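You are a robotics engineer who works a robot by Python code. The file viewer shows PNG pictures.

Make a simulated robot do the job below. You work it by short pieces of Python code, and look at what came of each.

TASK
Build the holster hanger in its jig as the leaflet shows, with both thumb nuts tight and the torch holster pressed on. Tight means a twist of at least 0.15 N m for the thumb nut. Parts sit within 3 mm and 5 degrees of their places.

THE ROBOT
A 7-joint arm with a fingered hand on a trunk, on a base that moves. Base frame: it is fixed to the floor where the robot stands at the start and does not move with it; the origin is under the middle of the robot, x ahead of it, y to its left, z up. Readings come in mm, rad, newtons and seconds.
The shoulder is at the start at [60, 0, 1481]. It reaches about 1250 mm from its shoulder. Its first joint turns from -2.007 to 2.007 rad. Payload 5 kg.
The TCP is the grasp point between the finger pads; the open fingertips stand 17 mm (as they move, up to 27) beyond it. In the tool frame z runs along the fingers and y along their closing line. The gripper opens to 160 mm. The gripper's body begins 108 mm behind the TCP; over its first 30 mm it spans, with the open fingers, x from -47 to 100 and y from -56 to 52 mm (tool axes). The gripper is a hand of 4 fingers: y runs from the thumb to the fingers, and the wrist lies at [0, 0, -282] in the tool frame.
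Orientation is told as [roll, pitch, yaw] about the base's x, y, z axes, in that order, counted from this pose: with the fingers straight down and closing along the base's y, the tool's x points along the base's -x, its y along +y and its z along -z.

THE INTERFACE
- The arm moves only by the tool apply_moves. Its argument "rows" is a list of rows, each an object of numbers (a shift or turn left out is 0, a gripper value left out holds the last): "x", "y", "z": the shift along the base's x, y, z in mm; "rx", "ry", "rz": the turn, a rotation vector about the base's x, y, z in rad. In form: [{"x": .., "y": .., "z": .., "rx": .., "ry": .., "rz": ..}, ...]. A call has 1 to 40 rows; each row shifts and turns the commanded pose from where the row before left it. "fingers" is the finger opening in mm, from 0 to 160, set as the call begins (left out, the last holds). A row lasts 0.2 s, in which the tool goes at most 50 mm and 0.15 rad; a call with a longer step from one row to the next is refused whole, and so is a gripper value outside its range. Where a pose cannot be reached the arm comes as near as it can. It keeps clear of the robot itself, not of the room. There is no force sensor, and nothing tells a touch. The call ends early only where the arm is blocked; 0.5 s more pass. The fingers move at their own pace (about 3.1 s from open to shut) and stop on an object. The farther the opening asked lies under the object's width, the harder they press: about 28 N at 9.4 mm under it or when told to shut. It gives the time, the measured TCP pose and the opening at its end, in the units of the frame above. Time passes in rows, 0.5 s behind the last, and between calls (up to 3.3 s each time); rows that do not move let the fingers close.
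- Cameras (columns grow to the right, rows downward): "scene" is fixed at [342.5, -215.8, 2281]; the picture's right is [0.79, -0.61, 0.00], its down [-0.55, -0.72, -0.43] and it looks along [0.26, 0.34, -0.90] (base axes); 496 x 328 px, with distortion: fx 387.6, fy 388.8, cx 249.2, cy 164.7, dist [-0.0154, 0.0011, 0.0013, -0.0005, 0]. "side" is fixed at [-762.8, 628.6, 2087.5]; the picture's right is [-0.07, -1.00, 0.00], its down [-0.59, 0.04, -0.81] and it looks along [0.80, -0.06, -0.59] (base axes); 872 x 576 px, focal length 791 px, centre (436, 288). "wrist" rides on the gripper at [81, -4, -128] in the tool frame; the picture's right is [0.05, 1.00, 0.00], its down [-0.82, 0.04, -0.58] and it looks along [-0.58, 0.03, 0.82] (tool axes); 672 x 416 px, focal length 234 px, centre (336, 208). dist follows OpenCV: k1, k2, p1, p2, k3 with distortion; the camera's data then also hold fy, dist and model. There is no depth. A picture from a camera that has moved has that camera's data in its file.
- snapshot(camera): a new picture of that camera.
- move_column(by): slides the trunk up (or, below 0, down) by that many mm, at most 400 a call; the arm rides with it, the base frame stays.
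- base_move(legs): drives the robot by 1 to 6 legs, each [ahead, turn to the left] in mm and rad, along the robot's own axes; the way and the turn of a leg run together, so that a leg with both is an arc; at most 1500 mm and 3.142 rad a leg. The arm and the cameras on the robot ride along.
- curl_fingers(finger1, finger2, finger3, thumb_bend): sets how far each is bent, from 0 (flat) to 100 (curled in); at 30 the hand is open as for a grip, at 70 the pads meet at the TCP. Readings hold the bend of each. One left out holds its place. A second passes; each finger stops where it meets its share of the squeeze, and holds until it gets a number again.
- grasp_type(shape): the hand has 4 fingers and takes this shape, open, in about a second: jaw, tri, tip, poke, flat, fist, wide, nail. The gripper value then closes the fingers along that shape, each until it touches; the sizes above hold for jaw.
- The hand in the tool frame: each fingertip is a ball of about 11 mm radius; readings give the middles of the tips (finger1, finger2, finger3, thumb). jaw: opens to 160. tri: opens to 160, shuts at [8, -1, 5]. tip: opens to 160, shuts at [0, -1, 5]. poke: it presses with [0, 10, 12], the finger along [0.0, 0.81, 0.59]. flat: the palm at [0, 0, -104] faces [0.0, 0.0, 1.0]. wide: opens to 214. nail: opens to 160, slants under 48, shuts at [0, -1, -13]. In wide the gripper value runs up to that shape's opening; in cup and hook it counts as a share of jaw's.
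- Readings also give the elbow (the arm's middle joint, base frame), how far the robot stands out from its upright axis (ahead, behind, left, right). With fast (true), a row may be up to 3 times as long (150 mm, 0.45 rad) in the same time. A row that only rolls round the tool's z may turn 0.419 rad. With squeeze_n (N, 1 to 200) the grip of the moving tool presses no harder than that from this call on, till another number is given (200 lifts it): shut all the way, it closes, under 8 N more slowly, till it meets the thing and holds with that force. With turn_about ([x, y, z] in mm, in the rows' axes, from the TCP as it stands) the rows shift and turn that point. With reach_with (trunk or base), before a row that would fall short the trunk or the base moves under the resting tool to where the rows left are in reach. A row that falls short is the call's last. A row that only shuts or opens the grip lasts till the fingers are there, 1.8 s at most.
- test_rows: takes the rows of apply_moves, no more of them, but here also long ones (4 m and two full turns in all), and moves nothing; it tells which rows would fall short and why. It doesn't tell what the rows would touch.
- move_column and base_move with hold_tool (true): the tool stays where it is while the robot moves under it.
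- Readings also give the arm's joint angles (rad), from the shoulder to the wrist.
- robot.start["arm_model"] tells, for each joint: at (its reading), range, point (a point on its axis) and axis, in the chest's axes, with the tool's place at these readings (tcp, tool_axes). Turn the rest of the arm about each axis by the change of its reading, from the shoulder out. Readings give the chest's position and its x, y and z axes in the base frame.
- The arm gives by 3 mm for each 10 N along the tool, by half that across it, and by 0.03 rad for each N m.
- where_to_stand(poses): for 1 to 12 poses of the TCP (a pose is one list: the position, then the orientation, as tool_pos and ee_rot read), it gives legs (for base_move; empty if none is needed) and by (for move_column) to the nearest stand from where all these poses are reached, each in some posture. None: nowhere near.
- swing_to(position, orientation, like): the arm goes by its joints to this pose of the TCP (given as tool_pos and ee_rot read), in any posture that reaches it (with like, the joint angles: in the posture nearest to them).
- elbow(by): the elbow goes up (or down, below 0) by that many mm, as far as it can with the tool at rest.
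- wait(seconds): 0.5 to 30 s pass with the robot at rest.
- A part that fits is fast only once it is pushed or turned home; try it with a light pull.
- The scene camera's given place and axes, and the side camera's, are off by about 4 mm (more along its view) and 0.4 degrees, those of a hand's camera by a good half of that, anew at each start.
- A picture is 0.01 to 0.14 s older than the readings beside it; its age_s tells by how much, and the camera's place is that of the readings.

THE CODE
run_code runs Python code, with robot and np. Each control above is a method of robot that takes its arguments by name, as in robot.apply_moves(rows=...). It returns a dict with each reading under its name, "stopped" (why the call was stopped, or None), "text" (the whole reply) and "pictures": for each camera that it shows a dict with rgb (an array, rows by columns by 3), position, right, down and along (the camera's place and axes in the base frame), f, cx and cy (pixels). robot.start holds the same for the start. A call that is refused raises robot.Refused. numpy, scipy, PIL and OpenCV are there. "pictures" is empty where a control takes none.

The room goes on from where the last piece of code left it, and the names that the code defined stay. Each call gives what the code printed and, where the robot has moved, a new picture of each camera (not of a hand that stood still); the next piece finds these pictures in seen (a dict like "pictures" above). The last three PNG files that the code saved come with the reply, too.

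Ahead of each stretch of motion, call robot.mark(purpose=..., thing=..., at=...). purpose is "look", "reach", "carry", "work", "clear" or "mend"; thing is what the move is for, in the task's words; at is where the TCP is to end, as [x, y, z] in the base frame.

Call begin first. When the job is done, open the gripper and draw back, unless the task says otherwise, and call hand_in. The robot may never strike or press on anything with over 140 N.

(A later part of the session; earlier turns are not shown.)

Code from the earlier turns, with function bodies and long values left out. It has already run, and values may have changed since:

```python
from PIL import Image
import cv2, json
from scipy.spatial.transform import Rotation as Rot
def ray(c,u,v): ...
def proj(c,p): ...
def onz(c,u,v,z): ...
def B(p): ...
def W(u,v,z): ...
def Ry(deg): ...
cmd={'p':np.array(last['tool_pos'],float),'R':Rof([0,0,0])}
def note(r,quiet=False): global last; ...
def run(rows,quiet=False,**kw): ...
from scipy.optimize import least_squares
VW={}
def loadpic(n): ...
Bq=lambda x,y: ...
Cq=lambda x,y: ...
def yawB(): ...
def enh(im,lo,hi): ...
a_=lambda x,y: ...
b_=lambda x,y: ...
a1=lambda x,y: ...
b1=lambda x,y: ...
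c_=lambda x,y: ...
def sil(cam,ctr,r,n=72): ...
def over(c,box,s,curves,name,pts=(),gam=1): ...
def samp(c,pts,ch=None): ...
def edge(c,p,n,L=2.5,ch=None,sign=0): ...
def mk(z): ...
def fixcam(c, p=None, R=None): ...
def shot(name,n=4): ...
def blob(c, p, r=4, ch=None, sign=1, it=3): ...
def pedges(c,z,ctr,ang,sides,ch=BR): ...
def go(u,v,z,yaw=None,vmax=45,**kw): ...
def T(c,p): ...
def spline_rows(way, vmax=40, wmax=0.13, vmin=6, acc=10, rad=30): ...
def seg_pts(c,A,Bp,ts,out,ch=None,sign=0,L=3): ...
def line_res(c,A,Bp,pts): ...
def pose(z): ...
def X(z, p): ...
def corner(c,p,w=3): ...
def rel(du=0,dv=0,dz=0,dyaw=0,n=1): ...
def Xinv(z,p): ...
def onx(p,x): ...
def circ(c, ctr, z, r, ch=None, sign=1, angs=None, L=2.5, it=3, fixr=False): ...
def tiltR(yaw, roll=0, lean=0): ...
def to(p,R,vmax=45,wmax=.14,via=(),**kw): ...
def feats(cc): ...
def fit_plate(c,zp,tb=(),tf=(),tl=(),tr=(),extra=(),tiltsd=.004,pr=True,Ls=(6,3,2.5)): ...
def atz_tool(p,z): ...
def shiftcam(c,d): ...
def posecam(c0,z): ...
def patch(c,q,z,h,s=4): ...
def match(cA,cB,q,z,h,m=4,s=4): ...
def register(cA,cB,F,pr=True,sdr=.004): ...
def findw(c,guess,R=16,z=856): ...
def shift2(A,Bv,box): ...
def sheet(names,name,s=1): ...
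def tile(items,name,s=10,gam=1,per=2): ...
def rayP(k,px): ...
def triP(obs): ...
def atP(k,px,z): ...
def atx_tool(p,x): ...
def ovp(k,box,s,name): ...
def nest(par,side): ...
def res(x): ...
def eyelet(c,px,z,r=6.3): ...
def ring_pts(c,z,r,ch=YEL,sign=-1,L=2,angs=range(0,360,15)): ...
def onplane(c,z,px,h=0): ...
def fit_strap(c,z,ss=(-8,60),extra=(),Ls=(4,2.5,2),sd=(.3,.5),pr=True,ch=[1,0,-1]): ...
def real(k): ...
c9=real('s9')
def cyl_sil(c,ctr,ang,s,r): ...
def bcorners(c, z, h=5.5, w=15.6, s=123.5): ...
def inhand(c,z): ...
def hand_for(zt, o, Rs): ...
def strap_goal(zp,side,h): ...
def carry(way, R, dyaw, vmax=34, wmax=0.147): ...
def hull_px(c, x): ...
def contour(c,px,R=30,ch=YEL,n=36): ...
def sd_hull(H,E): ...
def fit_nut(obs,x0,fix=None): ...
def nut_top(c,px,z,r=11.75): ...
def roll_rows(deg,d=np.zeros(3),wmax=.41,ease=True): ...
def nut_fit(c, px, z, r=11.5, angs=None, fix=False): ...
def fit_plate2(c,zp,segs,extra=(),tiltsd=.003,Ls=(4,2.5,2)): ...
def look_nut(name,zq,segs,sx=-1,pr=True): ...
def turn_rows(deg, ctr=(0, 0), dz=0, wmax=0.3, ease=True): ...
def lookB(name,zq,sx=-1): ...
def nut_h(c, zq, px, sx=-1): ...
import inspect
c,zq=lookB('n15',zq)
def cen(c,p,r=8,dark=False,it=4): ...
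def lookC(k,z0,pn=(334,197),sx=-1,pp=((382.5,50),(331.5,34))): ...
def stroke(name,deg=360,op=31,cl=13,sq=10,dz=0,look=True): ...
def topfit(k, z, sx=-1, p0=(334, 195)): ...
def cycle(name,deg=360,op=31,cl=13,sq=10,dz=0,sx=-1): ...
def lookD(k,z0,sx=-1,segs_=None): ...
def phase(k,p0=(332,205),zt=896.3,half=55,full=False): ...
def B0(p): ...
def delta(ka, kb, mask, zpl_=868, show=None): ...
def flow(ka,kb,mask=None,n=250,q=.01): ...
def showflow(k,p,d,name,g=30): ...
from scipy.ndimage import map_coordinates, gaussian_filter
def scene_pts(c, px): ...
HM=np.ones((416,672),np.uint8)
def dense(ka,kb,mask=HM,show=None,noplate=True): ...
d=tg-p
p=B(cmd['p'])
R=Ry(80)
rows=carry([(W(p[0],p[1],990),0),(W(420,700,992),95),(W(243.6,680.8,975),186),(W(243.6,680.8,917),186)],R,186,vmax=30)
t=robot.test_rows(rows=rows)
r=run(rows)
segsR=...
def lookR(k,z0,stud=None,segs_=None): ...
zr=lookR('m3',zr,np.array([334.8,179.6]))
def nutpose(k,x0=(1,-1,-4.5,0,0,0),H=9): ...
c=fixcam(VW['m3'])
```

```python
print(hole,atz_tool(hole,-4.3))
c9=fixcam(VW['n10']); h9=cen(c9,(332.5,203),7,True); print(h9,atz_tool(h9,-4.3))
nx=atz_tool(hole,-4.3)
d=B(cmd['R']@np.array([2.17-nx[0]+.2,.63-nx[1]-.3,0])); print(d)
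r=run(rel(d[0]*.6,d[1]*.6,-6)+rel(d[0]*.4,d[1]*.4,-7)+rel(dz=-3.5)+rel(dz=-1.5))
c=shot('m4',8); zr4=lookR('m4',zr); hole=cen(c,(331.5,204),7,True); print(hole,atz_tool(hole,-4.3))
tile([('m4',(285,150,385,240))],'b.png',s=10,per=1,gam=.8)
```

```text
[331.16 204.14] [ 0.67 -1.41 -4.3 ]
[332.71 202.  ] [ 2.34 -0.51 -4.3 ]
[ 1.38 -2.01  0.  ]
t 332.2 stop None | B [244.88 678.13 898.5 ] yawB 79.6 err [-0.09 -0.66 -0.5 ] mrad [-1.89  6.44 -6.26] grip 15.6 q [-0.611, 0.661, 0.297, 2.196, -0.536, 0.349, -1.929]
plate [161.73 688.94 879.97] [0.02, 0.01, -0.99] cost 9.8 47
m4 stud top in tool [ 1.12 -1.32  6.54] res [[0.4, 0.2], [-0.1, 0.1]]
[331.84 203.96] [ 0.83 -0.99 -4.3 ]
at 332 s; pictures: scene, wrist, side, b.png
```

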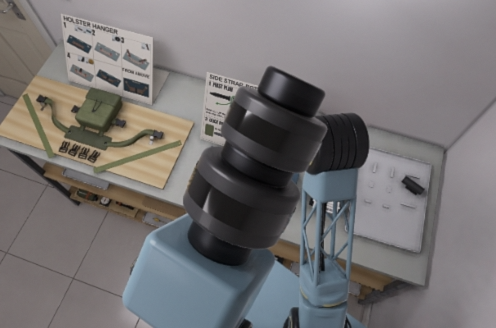

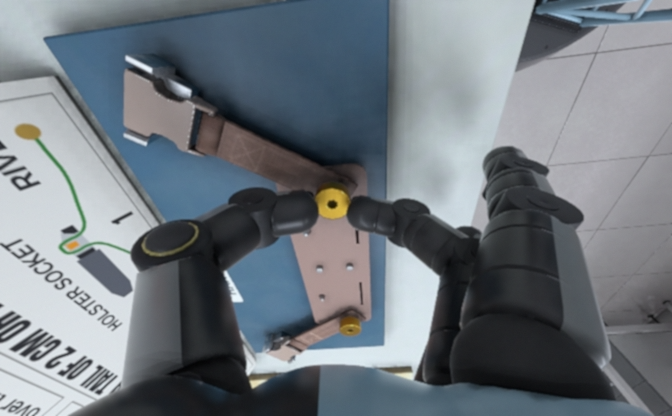

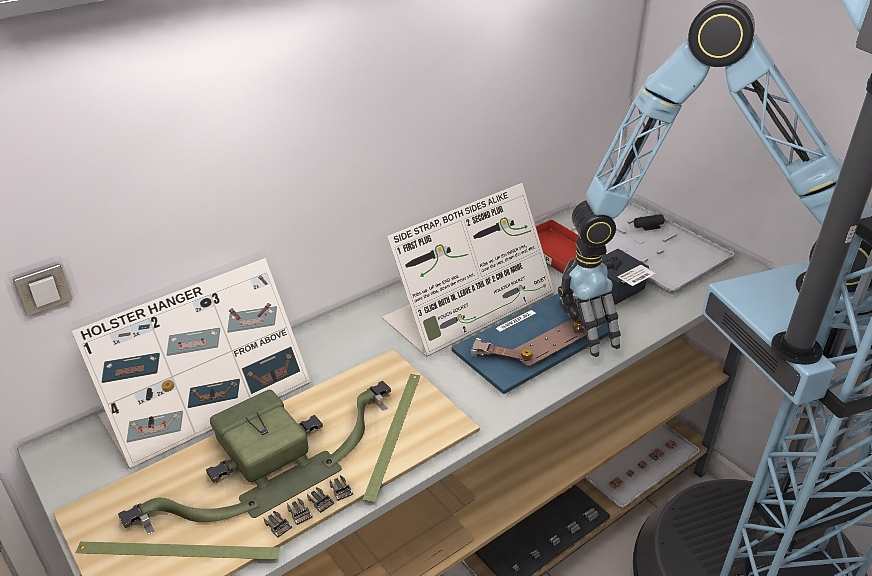

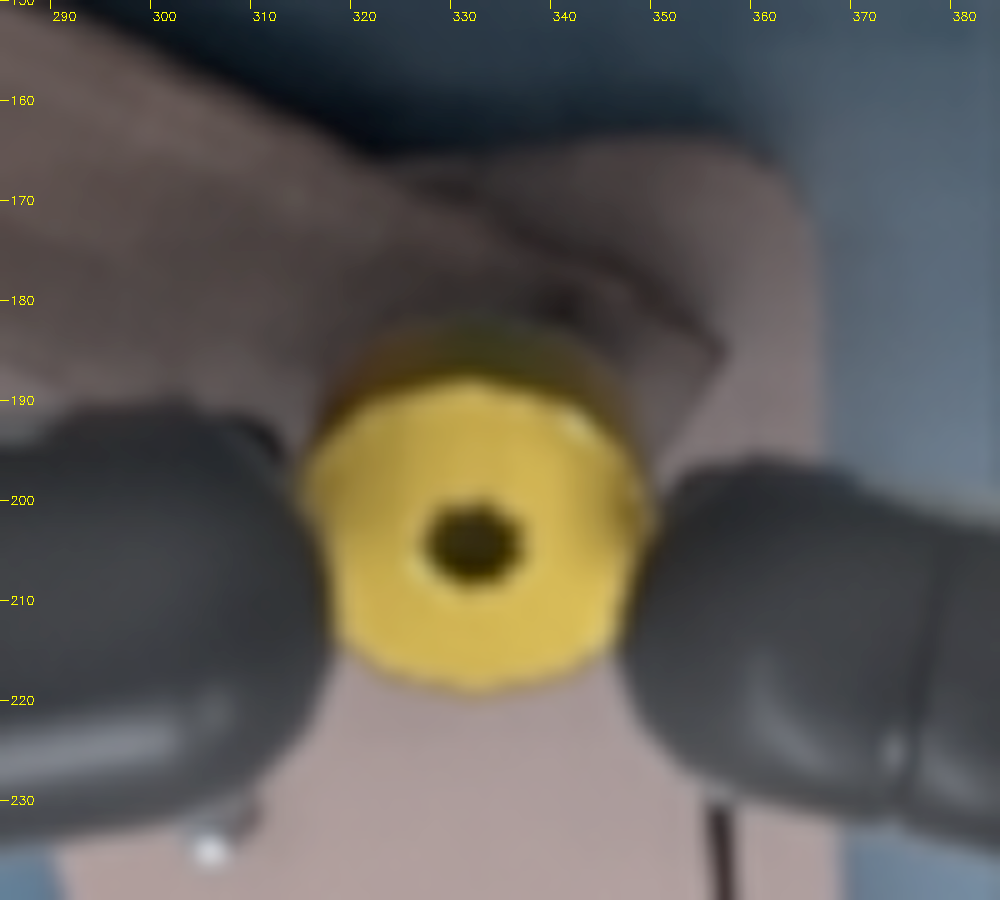

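```python
d=B(cmd['R']@np.array([.25,-.25,0]))
r=run(rel(d[0],d[1],-2)+rel(dz=-1.8))
robot.mark(purpose='work',thing='second thumb nut',at=[float(x) for x in cmd['p']])
r=note(robot.curl_fingers(finger1=0,finger3=0)); print(r['fingertips'],r['bend'])
c=shot('m5',8); zr5=lookR('m5',zr4); hole=cen(c,(331.5,204),7,True); print(hole,atz_tool(hole,-4.3),nut_h(c,zr5,hole,1))
tile([('m4',(285,160,385,240)),('m5',(285,160,385,240))],'b.png',s=8,per=2,gam=.8)
```

```text
t 333.0 stop None | B [244.99 677.93 896.7 ] yawB 79.6 err [-0.27 -1.06  1.5 ] mrad [-1.89  6.44 -6.26] grip 15.6 q [-0.613, 0.668, 0.295, 2.194, -0.538, 0.346, -1.927]
t 334.0 stop None | B [245.38 677.79 896.7 ] yawB 79.6 err [ 0.11 -1.2   1.5 ] mrad [-1.89  6.44 -6.26] grip 119.6 q [-0.613, 0.667, 0.293, 2.196, -0.539, 0.346, -1.927]
[[29.9, 110.5, -3.2], [-0.1, 18.2, -12.0], [-30.2, 111.0, -3.4], [0.6, -21.3, -14.5]] [14.0, 72.0, 13.0, 57.0]
plate [162.41 688.85 878.95] [-0.06, 0.12, -0.67] cost 8.9 47
m5 stud top in tool [ 1.54 -1.58  3.91] res [[0.2, -0.2], [-0.0, 0.1]]
[331.91 204.98] [ 0.05 -0.91 -4.3 ] [84.61 -8.23 22.87]
at 334 s; pictures: scene, wrist, side, b.png
```

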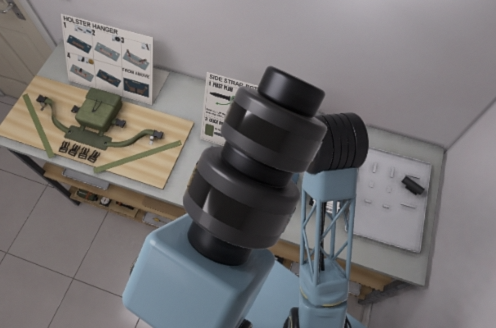

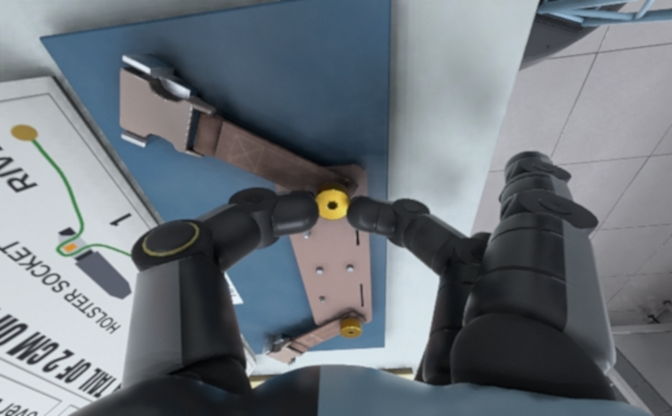

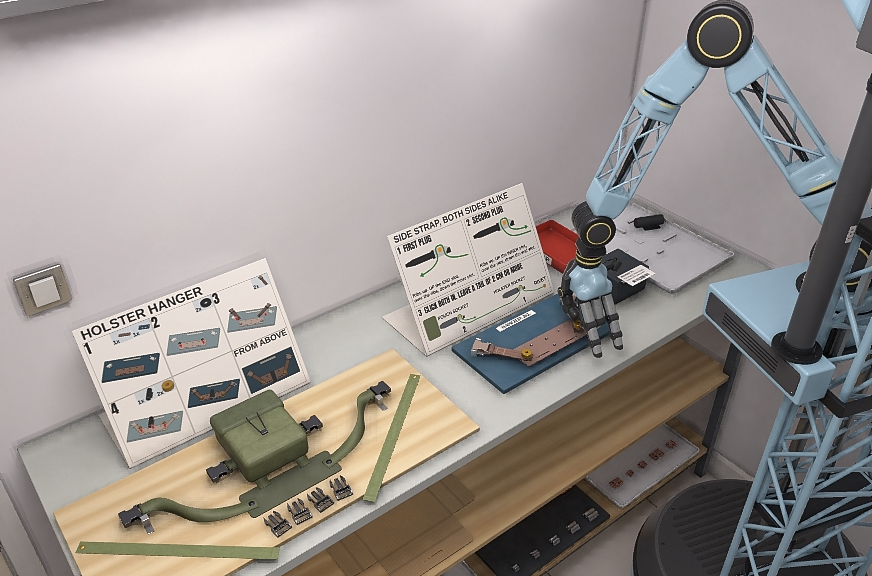

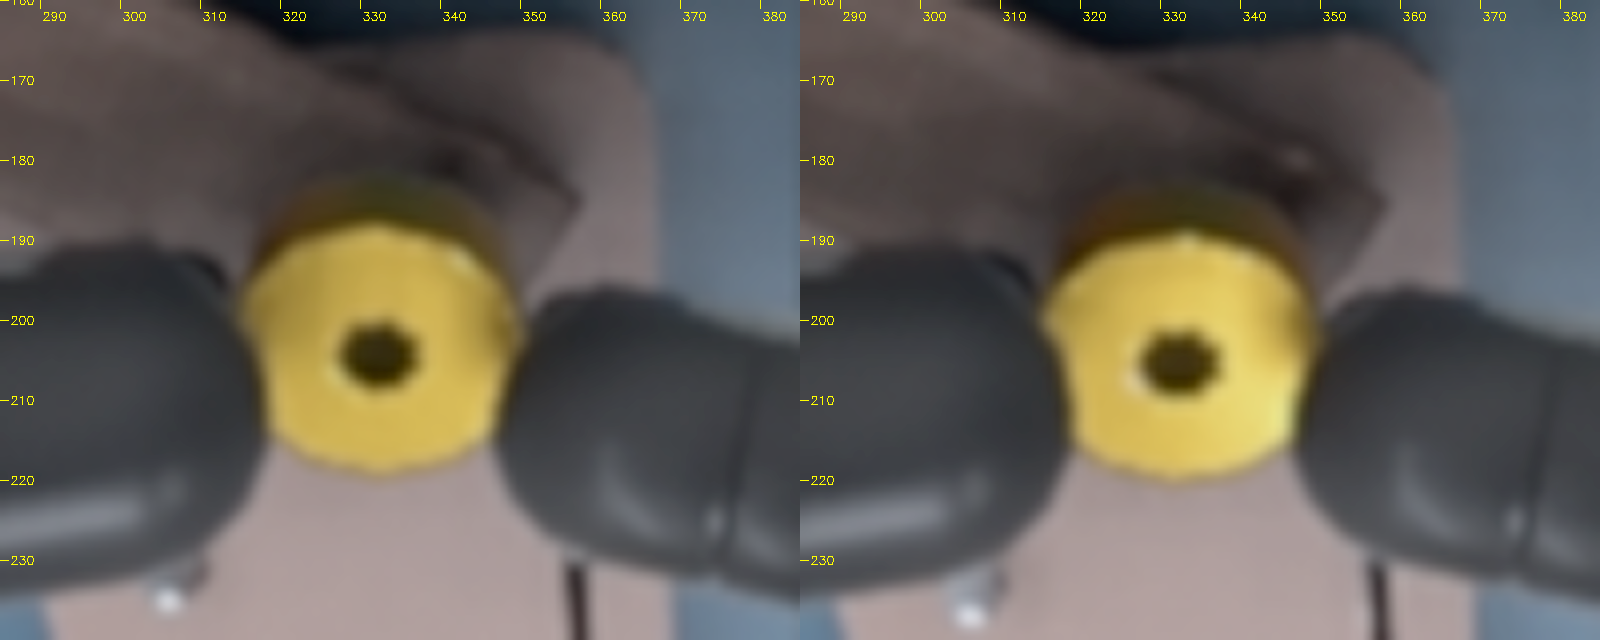

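```python
r=run(turn_rows(-160,(1.2,-.9),dz=-.4,wmax=.22)); print(r['fingertips'],r['bend'])
c=shot('m6',8); hole=cen(c,(331.5,204),7,True); print(hole,atz_tool(hole,-4.3))
tile([('m5',(285,160,385,240)),('m6',(285,160,385,240))],'b.png',s=8,per=2,gam=.8)
Image.fromarray(c['rgb'].astype(np.uint8)).resize((1344,832),Image.BICUBIC).save('a.png')
phase('m5',zt=901); phase('m6',zt=901)
```

```text
t 337.3 stop None | B [246.48 680.67 895.8 ] yawB -80.2 err [-1.15 -0.09  1.  ] mrad [ 0.81  1.16 -3.74] grip 128.8 q [-1.119, 0.667, -0.293, 2.194, 0.557, 0.347, -0.136]
[[30.8, 121.0, -11.7], [0.3, 19.9, -12.5], [-30.7, 108.6, -1.5], [0.0, -19.6, -13.9]] [5.0, 71.0, 14.0, 57.0]
[334.65 201.78] [ 2.58  0.69 -4.3 ]
m5 ctr [246.3 679.4] r 11.12 phase bench 4.7, to hand 13.5, cost 0.28 (worst 0.28)
m6 ctr [244.3 680.9] r 11.49 phase bench 17.0, to hand 4.6, cost 0.50 (worst 1.21)
at 337 s; pictures: scene, wrist, side, b.png, a.png
```

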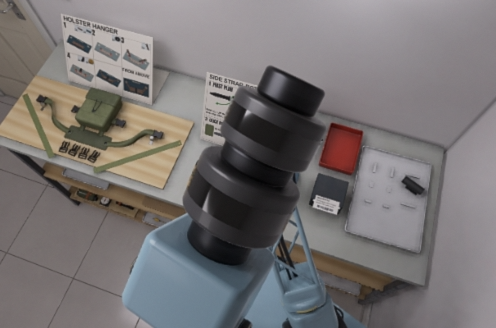

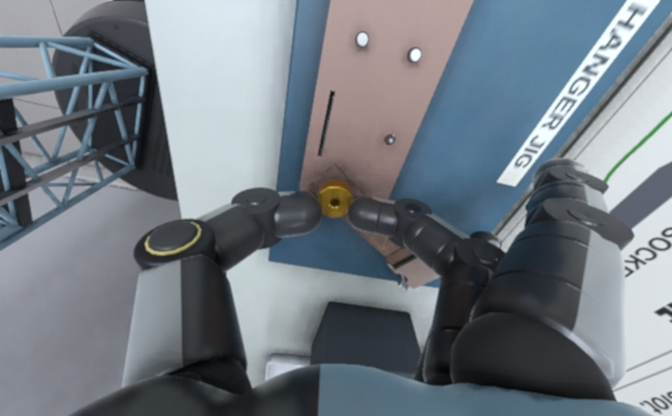

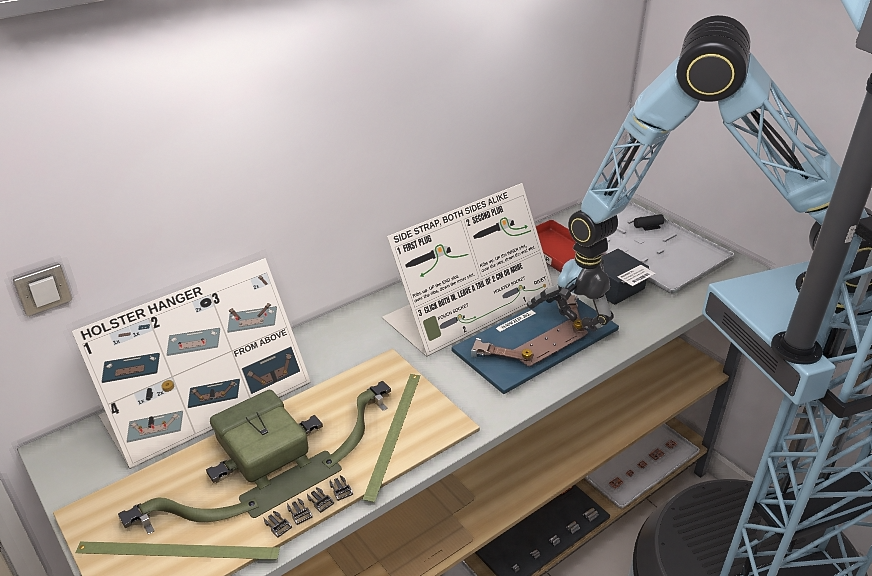

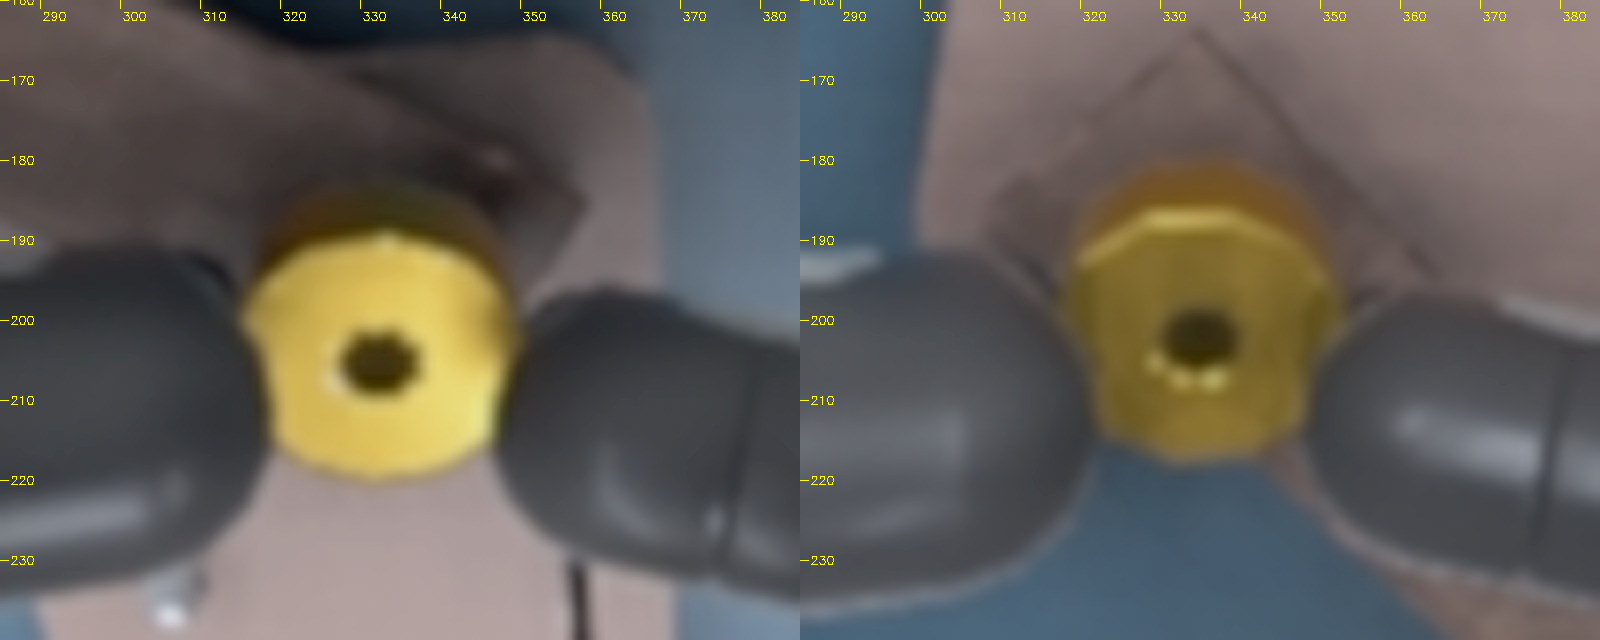

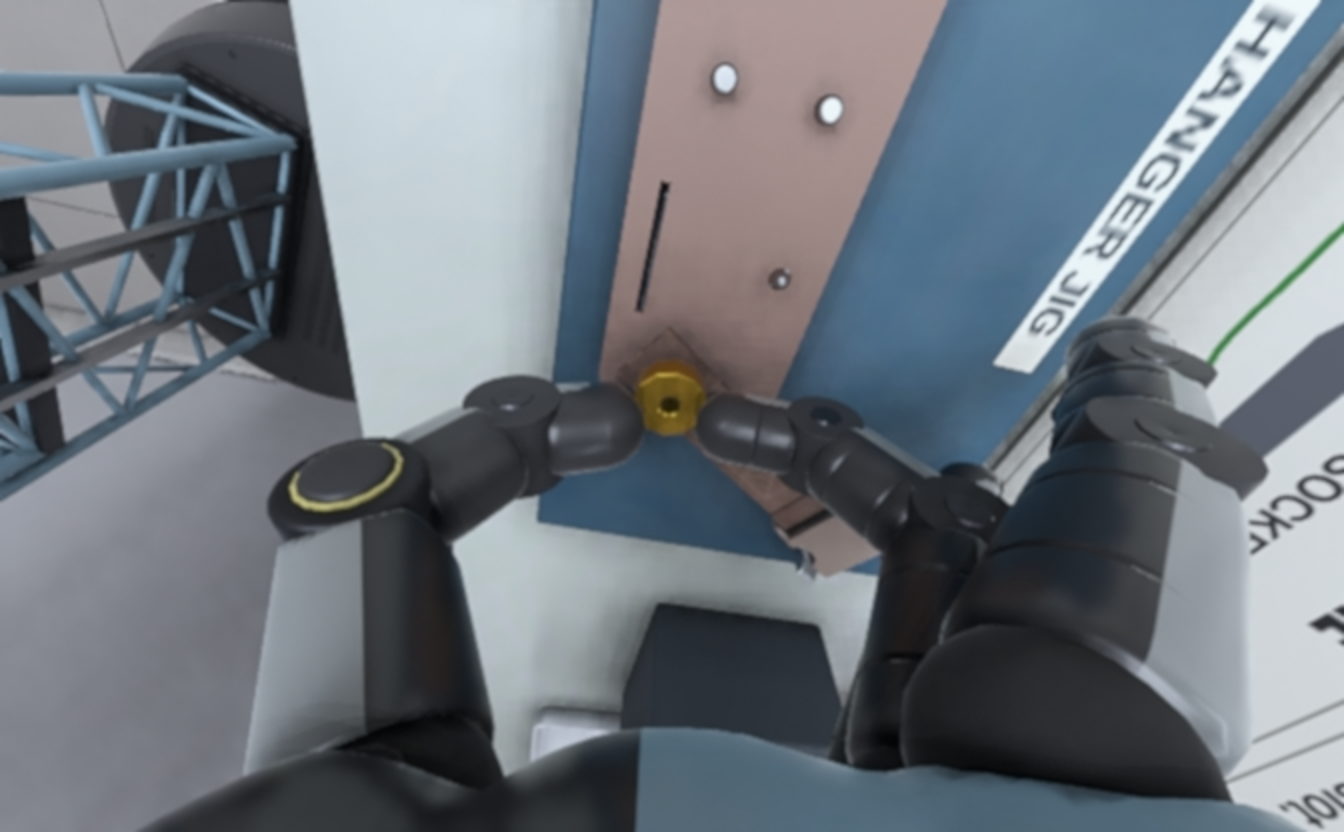

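```python
segsC=[((-5,32.5,0),(70,32.5,0),(0,1,0),16),((-5,-32.5,0),(78,-32.5,0),(0,-1,0),16)]
z6=lookD('m6',np.r_[159.3,688.3,879.5,zr5[3:]],1,segsC); print(nut_h(fixcam(VW['m6']),z6,hole,1))
R=Ry(148); off=B(R@np.array([.2,-.6,0])); tg=np.array([245.2-off[0],680.2-off[1],907.0]); print(tg)
robot.mark(purpose='reach',thing='second thumb nut',at=[float(x) for x in W(*tg)])
p=B(cmd['p'])
rows=[{}]+rel(dz=4)+rel(dz=9)
tr=turn_rows(228,(0,0),wmax=.41); n=len(tr); d=np.array([tg[0]-p[0],tg[1]-p[1],927-p[2]-13])/n
for x in tr:
    e=W(*d); x['x']+=float(e[0]); x['y']+=float(e[1]); x['z']+=float(e[2])
print(n,d)
r=run(rows+tr,fingers=30)
r=note(robot.grasp_type(shape='jaw'))
r=run([{}]*4+rel(dz=-12,n=4),fingers=33); print(r['fingertips'])
c=shot('m7',6); hole=cen(c,(334,190),8,True); print(hole,T(c,onz(c,*hole,900.8)))
Image.fromarray(c['rgb'].astype(np.uint8)).resize((1344,832),Image.BICUBIC).save('a.png')
```

```text
plate [161.11 689.59 877.05] [0.39, -0.14, -0.22] cost 11.0 46
m6 stud top in tool [1.71 1.12 5.09] hole expected [335.26 197.86]
[84.77 -7.94 20.63]
[245.6  679.71 907.  ]
11 [-0.18 -0.1   1.75]
t 341.6 stop None | B [245.63 677.26 926.6 ] yawB -211.6 err [ 0.02 -2.45 -0.4 ] mrad [-0.41 -4.45  7.09] grip 29.5 q [-0.337, 0.689, 0.632, 2.199, -0.862, 0.52, -2.838]
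t 342.5 stop None | B [246.02 677.48 926.6 ] yawB -212.1 err [ 0.41 -2.23 -0.4 ] mrad [ 0.63 -2.76 -1.91] grip 158.2 q [-0.339, 0.688, 0.628, 2.199, -0.86, 0.518, -2.833]
t 347.0 stop None | B [245.94 677.9  915.4 ] yawB -212.1 err [ 0.33 -1.81  0.4 ] mrad [ 0.63 -2.76 -1.91] grip 33.8 q [-0.316, 0.724, 0.656, 2.197, -0.934, 0.529, -2.773]
[[30.3, 27.0, 5.8], [-0.3, 27.5, 5.7], [-30.5, 26.4, 6.2], [0.3, -28.8, 4.1]]
[331.21 187.55] [ 1.94 -1.77 14.2 ]
at 347 s; pictures: scene, wrist, side, a.png
```

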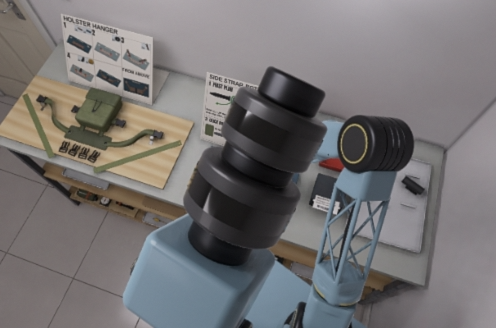

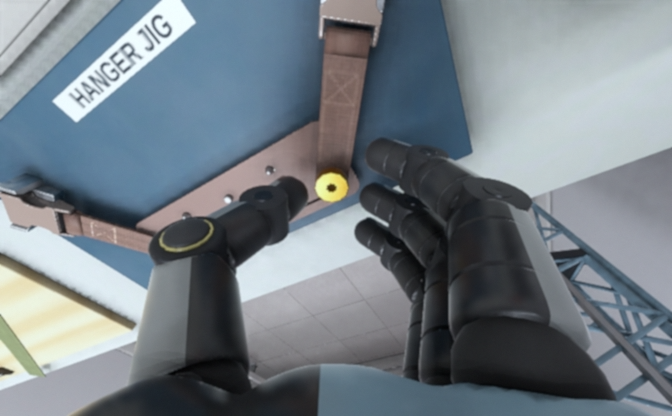

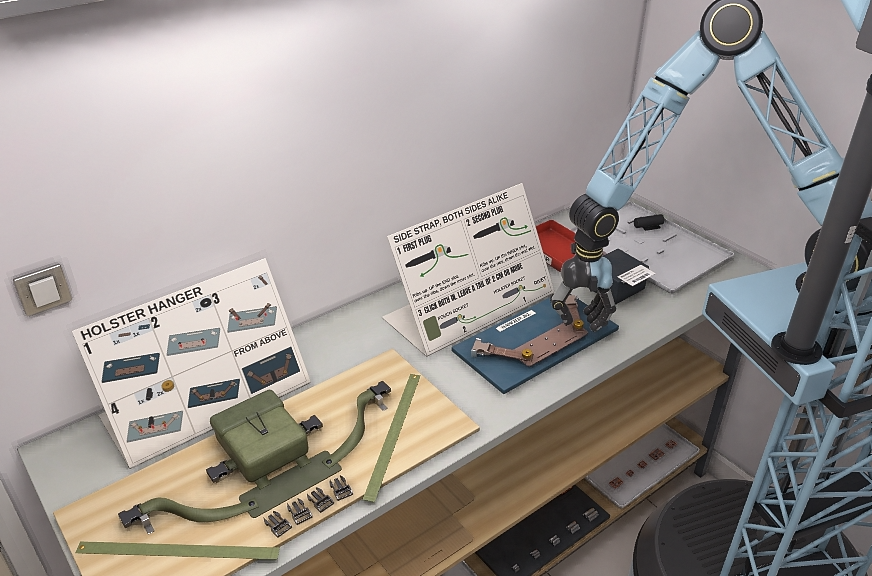

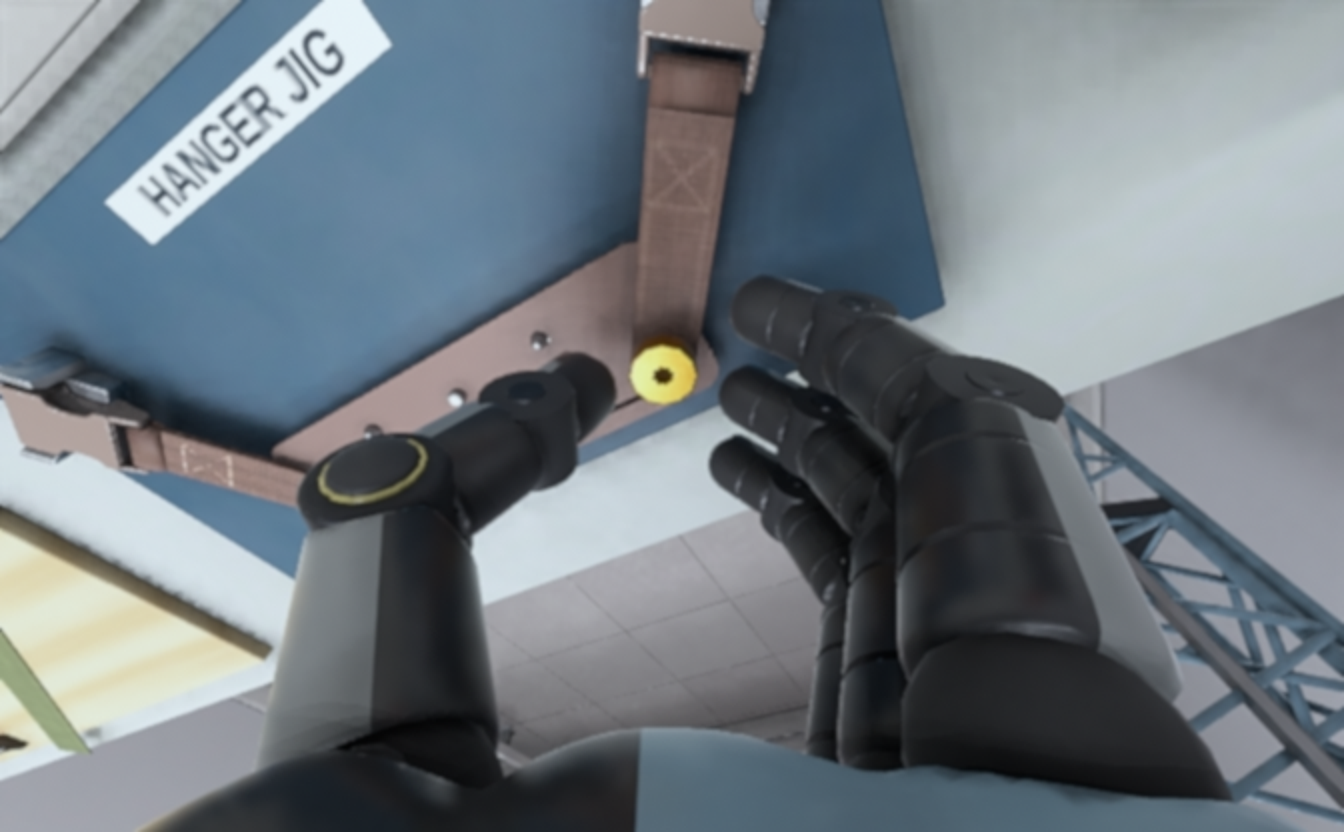

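```python
d=B(cmd['R']@np.array([.9,-.6,0]))
r=run(rel(d[0],d[1],-5)+rel(dz=-2.8)+rel(dz=-1))
shot('m8',4); phase('m8',(333,197),zt=900.5,full=True)
robot.mark(purpose='work',thing='second thumb nut',at=[float(x) for x in cmd['p']])
rows=turn_rows(-428,(.2,-.7),wmax=.41); t=robot.test_rows(rows=rows); print(t['text'][:120])
if t['text'].startswith('every row'):
    r=run([{}]+rows,fingers=13,squeeze_n=10); print(r['fingertips'])
    c=shot('m9',6); z=lookR('m9',zr); hole=cen(c,(334,196),8,True); print(hole,nut_h(c,z,hole,1)); phase('m9',hole,zt=899.5)
    tile([('m8',(285,160,385,240)),('m9',(285,160,385,240))],'b.png',s=8,per=2,gam=.8)
```

```text
t 347.9 stop None | B [245.2 680.2 905.6] yawB -212.2 err [-0.37 -0.59 -0.6 ] mrad [ 0.63 -2.76 -3.91] grip 33.8 q [-0.33, 0.738, 0.639, 2.192, -0.951, 0.518, -2.758]
m8 ctr [245.7 681.7] r 11.23 phase bench 18.3, to hand 18.8, cost 0.65 (worst 0.66)
every row is in reach
fingertips at the last pose, as now bent (base frame): [[688.0, 138.0, 900.0], [676.0, 165.0, 900.
t 353.3 stop None | B [243.73 679.99 906.8 ] yawB 79.4 err [-1.04 -0.69  0.6 ] mrad [  3.67   3.4  -11.27] grip 15.6 q [-1.627, 0.901, -0.929, 2.194, 1.229, 0.733, 2.819]
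[[29.8, 16.1, 4.9], [-0.4, 19.6, 7.6], [-30.3, 16.7, 5.8], [-0.8, -19.7, 4.3]]
plate [161.71 688.42 877.26] [0.1, 0.34, 0.8] cost 43.8 47
m9 stud top in tool [ 1.6  -1.59 16.94] res [[-0.0, 0.2], [-0.3, -0.2]]
[333.79 192.44] [84.43 -9.26 21.14]
m9 ctr [247.1 679.8] r 11.18 phase bench 16.9, to hand 25.4, cost 0.39 (worst 0.39)
at 353 s; pictures: scene, wrist, side, b.png
```

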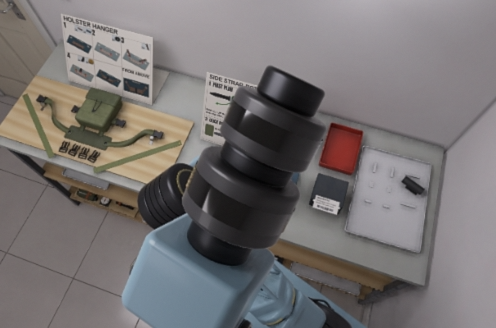

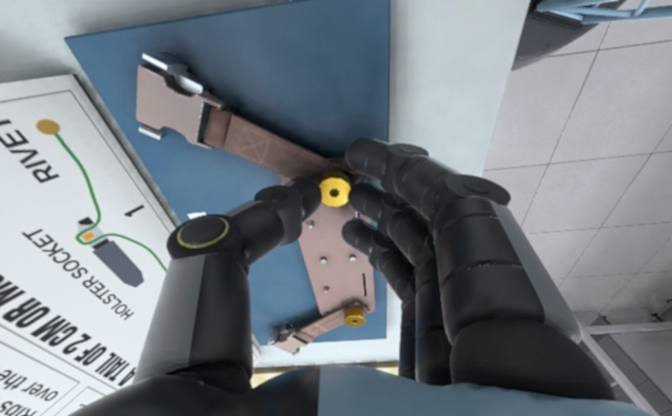

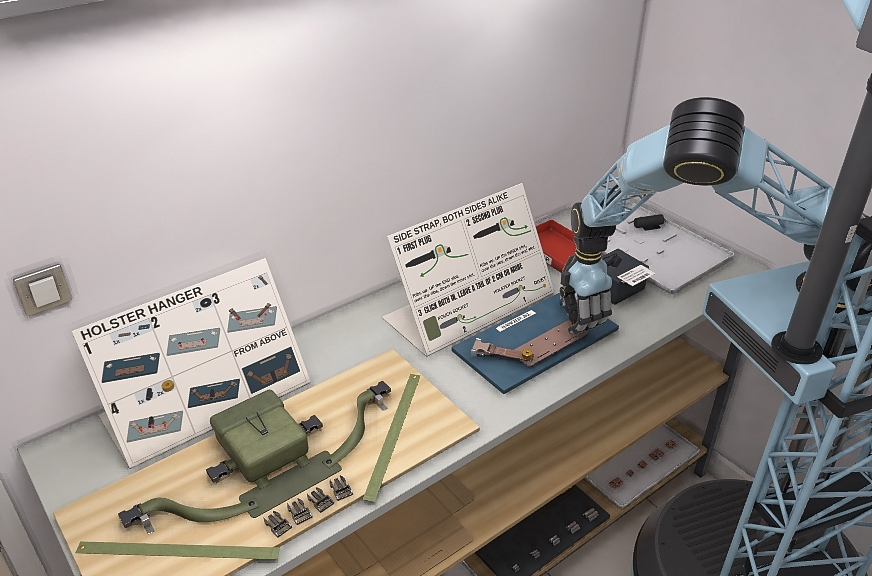

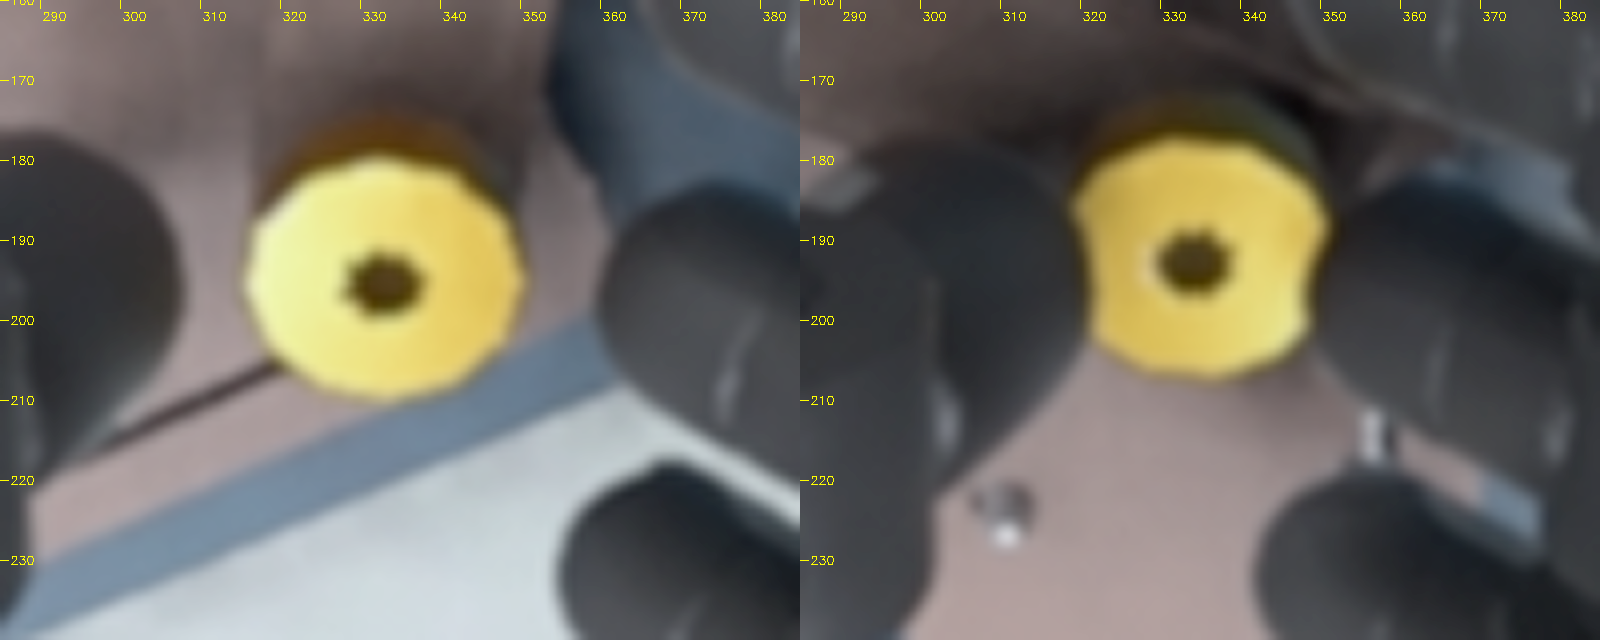

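```python
def lookR2(k,z0):
    c=fixcam(VW[k]); ex=[]
    for q in((0,-14,4.6),(0,14,4.6)):
        ex.append((q,cen(c,proj(c,X(z0,q))[0],5)))
    sg=[((-85,-32.5,0),(-25,-32.5,0),(0,-1,0),12),((-65,32.5,0),(10,32.5,0),(0,1,0),14)]
    z=fit_plate2(c,z0,sg,extra=ex*2,Ls=(4,3,2),tiltsd=.001)
    return z
for k in('m3','m4','m5','m9'):
    c=fixcam(VW[k]); z=lookR2(k,zr); hole=cen(c,(333,203) if k!='m9' else (334,192),7,True); print(k,nut_h(c,z,hole,1),T(c,X(z,(84.7,-7.6,12.5))))
x=dense('m4','m9',mask=HM*(np.arange(672)[None,:]<190).astype(np.uint8)|HM*(np.arange(416)[:,None]<120).astype(np.uint8),show='a.png'); print(B(VW['m9']['cp']-VW['m4']['cp']))
tile([('m9',(260,200,400,350)),('m4',(260,200,400,350))],'b.png',s=6,per=2,gam=.8)
```

```text
plate [162.05 688.74 880.33] [0.0, 0.0, -1.06] cost 4.2 36
m3 [85.   -5.47 44.54] [ 3.24  0.61 24.16]
plate [162.56 688.8  880.45] [0.0, 0.0, -1.1] cost 3.4 36
m4 [84.68 -7.73 24.47] [ 1.97 -1.16  6.05]
plate [162.59 688.74 879.11] [-0.01, 0.0, -0.83] cost 2.6 36
m5 [84.66 -7.89 22.78] [ 1.73 -1.25  3.59]
plate [163.34 687.79 878.73] [0.0, 0.01, 0.18] cost 5.7 36
m9 [84.64 -7.99 21.86] [ 3.33 -0.35 14.97]
m4 -> m9 24010 px: shift [-0.6, 0.39, -1.22] turn mrad [15.11, -17.11, -5.01] med res 8.30
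[-0.21  1.89  7.2 ]
at 353 s; pictures: a.png, b.png
```

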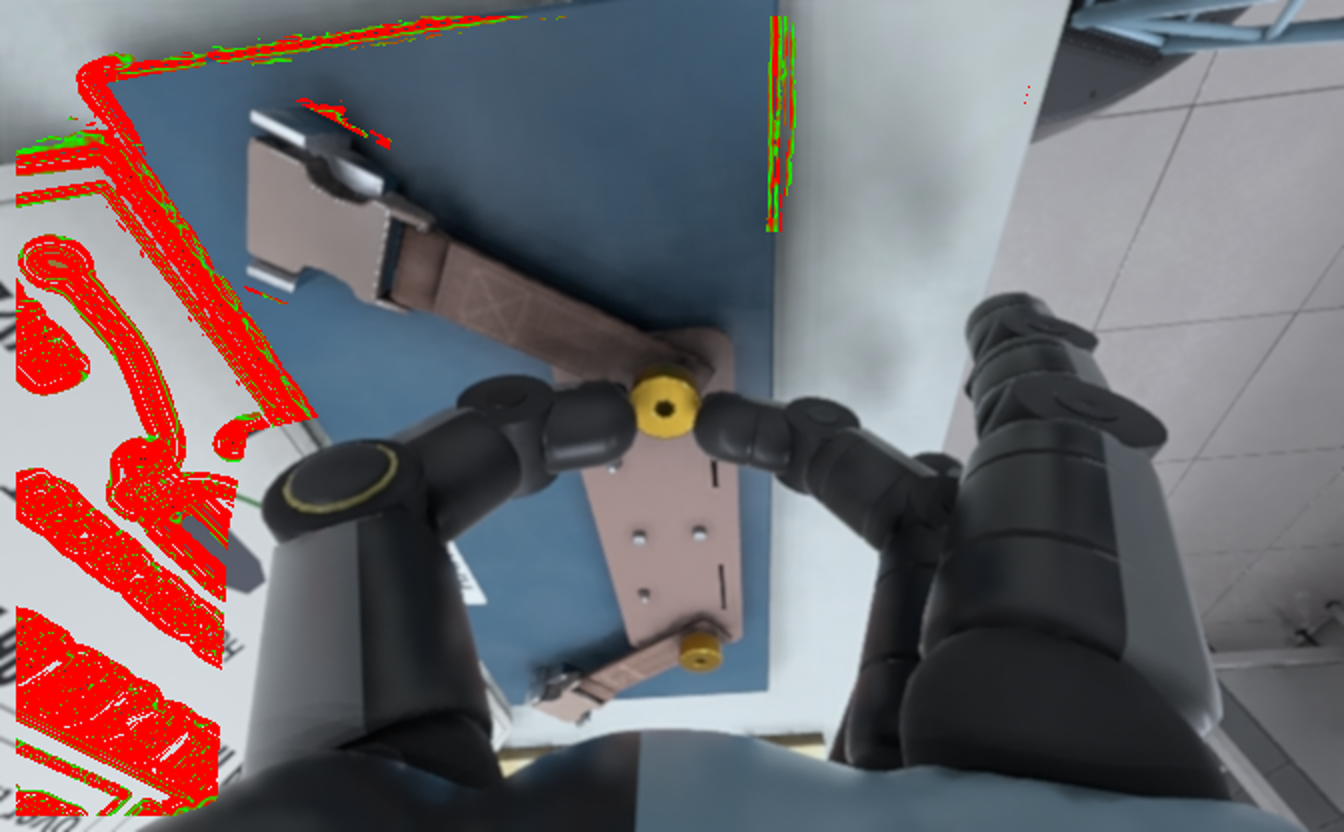

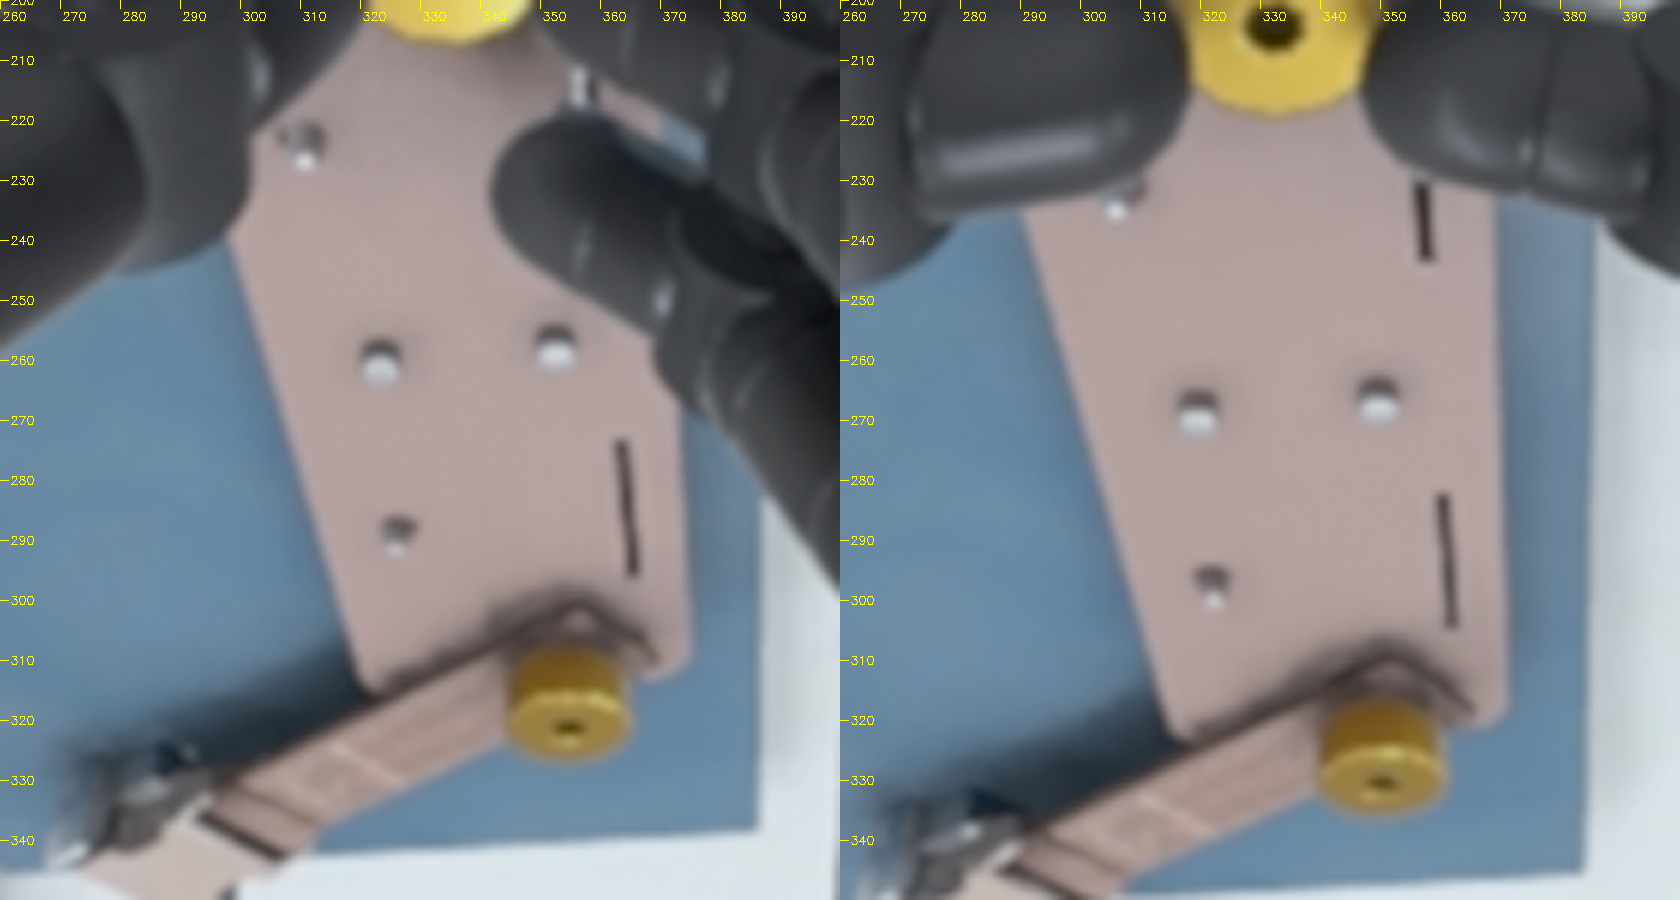

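```python
r=run([{}]+turn_rows(428,(.2,-.7),wmax=.41),fingers=32)
c=shot('m10',8)
def relh(ka,kb,ha,zp=879.8):
    # nut height in kb, given its height ha in ka: align the two pictures on the plate and strap around it
    a=fixcam(VW[ka]); b=VW[kb]
    def nm(k):
        g=np.log(VW[k]['rgb'].astype(float).mean(2)+8); return gaussian_filter(g,.8)-gaussian_filter(g,3)
    ga,gb=nm(ka),nm(kb); m=np.zeros((416,672),np.uint8)
    cv2.fillPoly(m,[np.array([(300,55),(385,55),(375,130),(355,140),(355,165),(310,168),(285,168),(235,178),(215,200),(150,225),(130,215),(300,115)])],1)
    gy,gx=np.gradient(ga); ys,xs=np.nonzero((m>0)&(np.hypot(gx,gy)>.008)); px=np.stack([xs,ys],1).astype(float)
    P=np.array([onz(a,*p,zp+3) for p in px]); va=ga[ys,xs]
    def cam(x): return fixcam(VW[ka],a['P']+x[:3],Rot.from_rotvec([0,0,x[3]/1000]).as_matrix()@a['Rm'])
    def res(x):
        q=proj(cam(x),P); return (map_coordinates(gb,[q[:,1],q[:,0]],order=1)-va)/.01
    best=None
    for x0 in([0,0,0,0],[0,0,-1.5,0],[0,0,1.5,0]):
        f=least_squares(res,np.array(x0,float),loss='cauchy',x_scale=[1,1,1,5],jac=lambda x:np.stack([(res(x+e)-res(x-e))/(2*e.sum()) for e in np.diag([.15,.15,.15,1])],1))
        if best is None or f.cost<best.cost: best=f
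    pa=cen(a,(333,194),8,True); pb=cen(b,(333,193),8,True); Q=onz(a,*pa,zp+ha); o,d=ray(cam(best.x),*pb)
    t=((Q-o)[:2]@d[:2])/(d[:2]@d[:2]); q=o+d*t
    print(ka,kb,'hand moved',B(best.x[:3]),'turn %.1f'%best.x[3],'med res %.2f'%np.median(abs(best.fun)),'nut h %.2f'%(q[2]-zp),'miss %.2f'%np.linalg.norm((q-Q)[:2]),pb); return q[2]-zp
relh('m8','m10',20.6); phase('m10',(333,194),zt=899.3,full=True)
tile([('m8',(270,130,400,240)),('m10',(270,130,400,240))],'b.png',s=6,per=2,gam=.8)
```

```text
t 359.0 stop None | B [244.19 679.07 904.2 ] yawB -211.8 err [-1.38 -1.72 -2.  ] mrad [ 1.17 -1.91  3.09] grip 31.2 q [-0.323, 0.745, 0.649, 2.194, -0.974, 0.524, -2.74]
m8 m10 hand moved [-0.44 -0.57 -1.39] turn 1.5 med res 0.39 nut h 19.29 miss 0.01 [332.8  194.34]
m10 ctr [245.7 681.6] r 11.34 phase bench 17.6, to hand 17.8, cost 0.77 (worst 0.77)
at 359 s; pictures: scene, wrist, side, b.png
```

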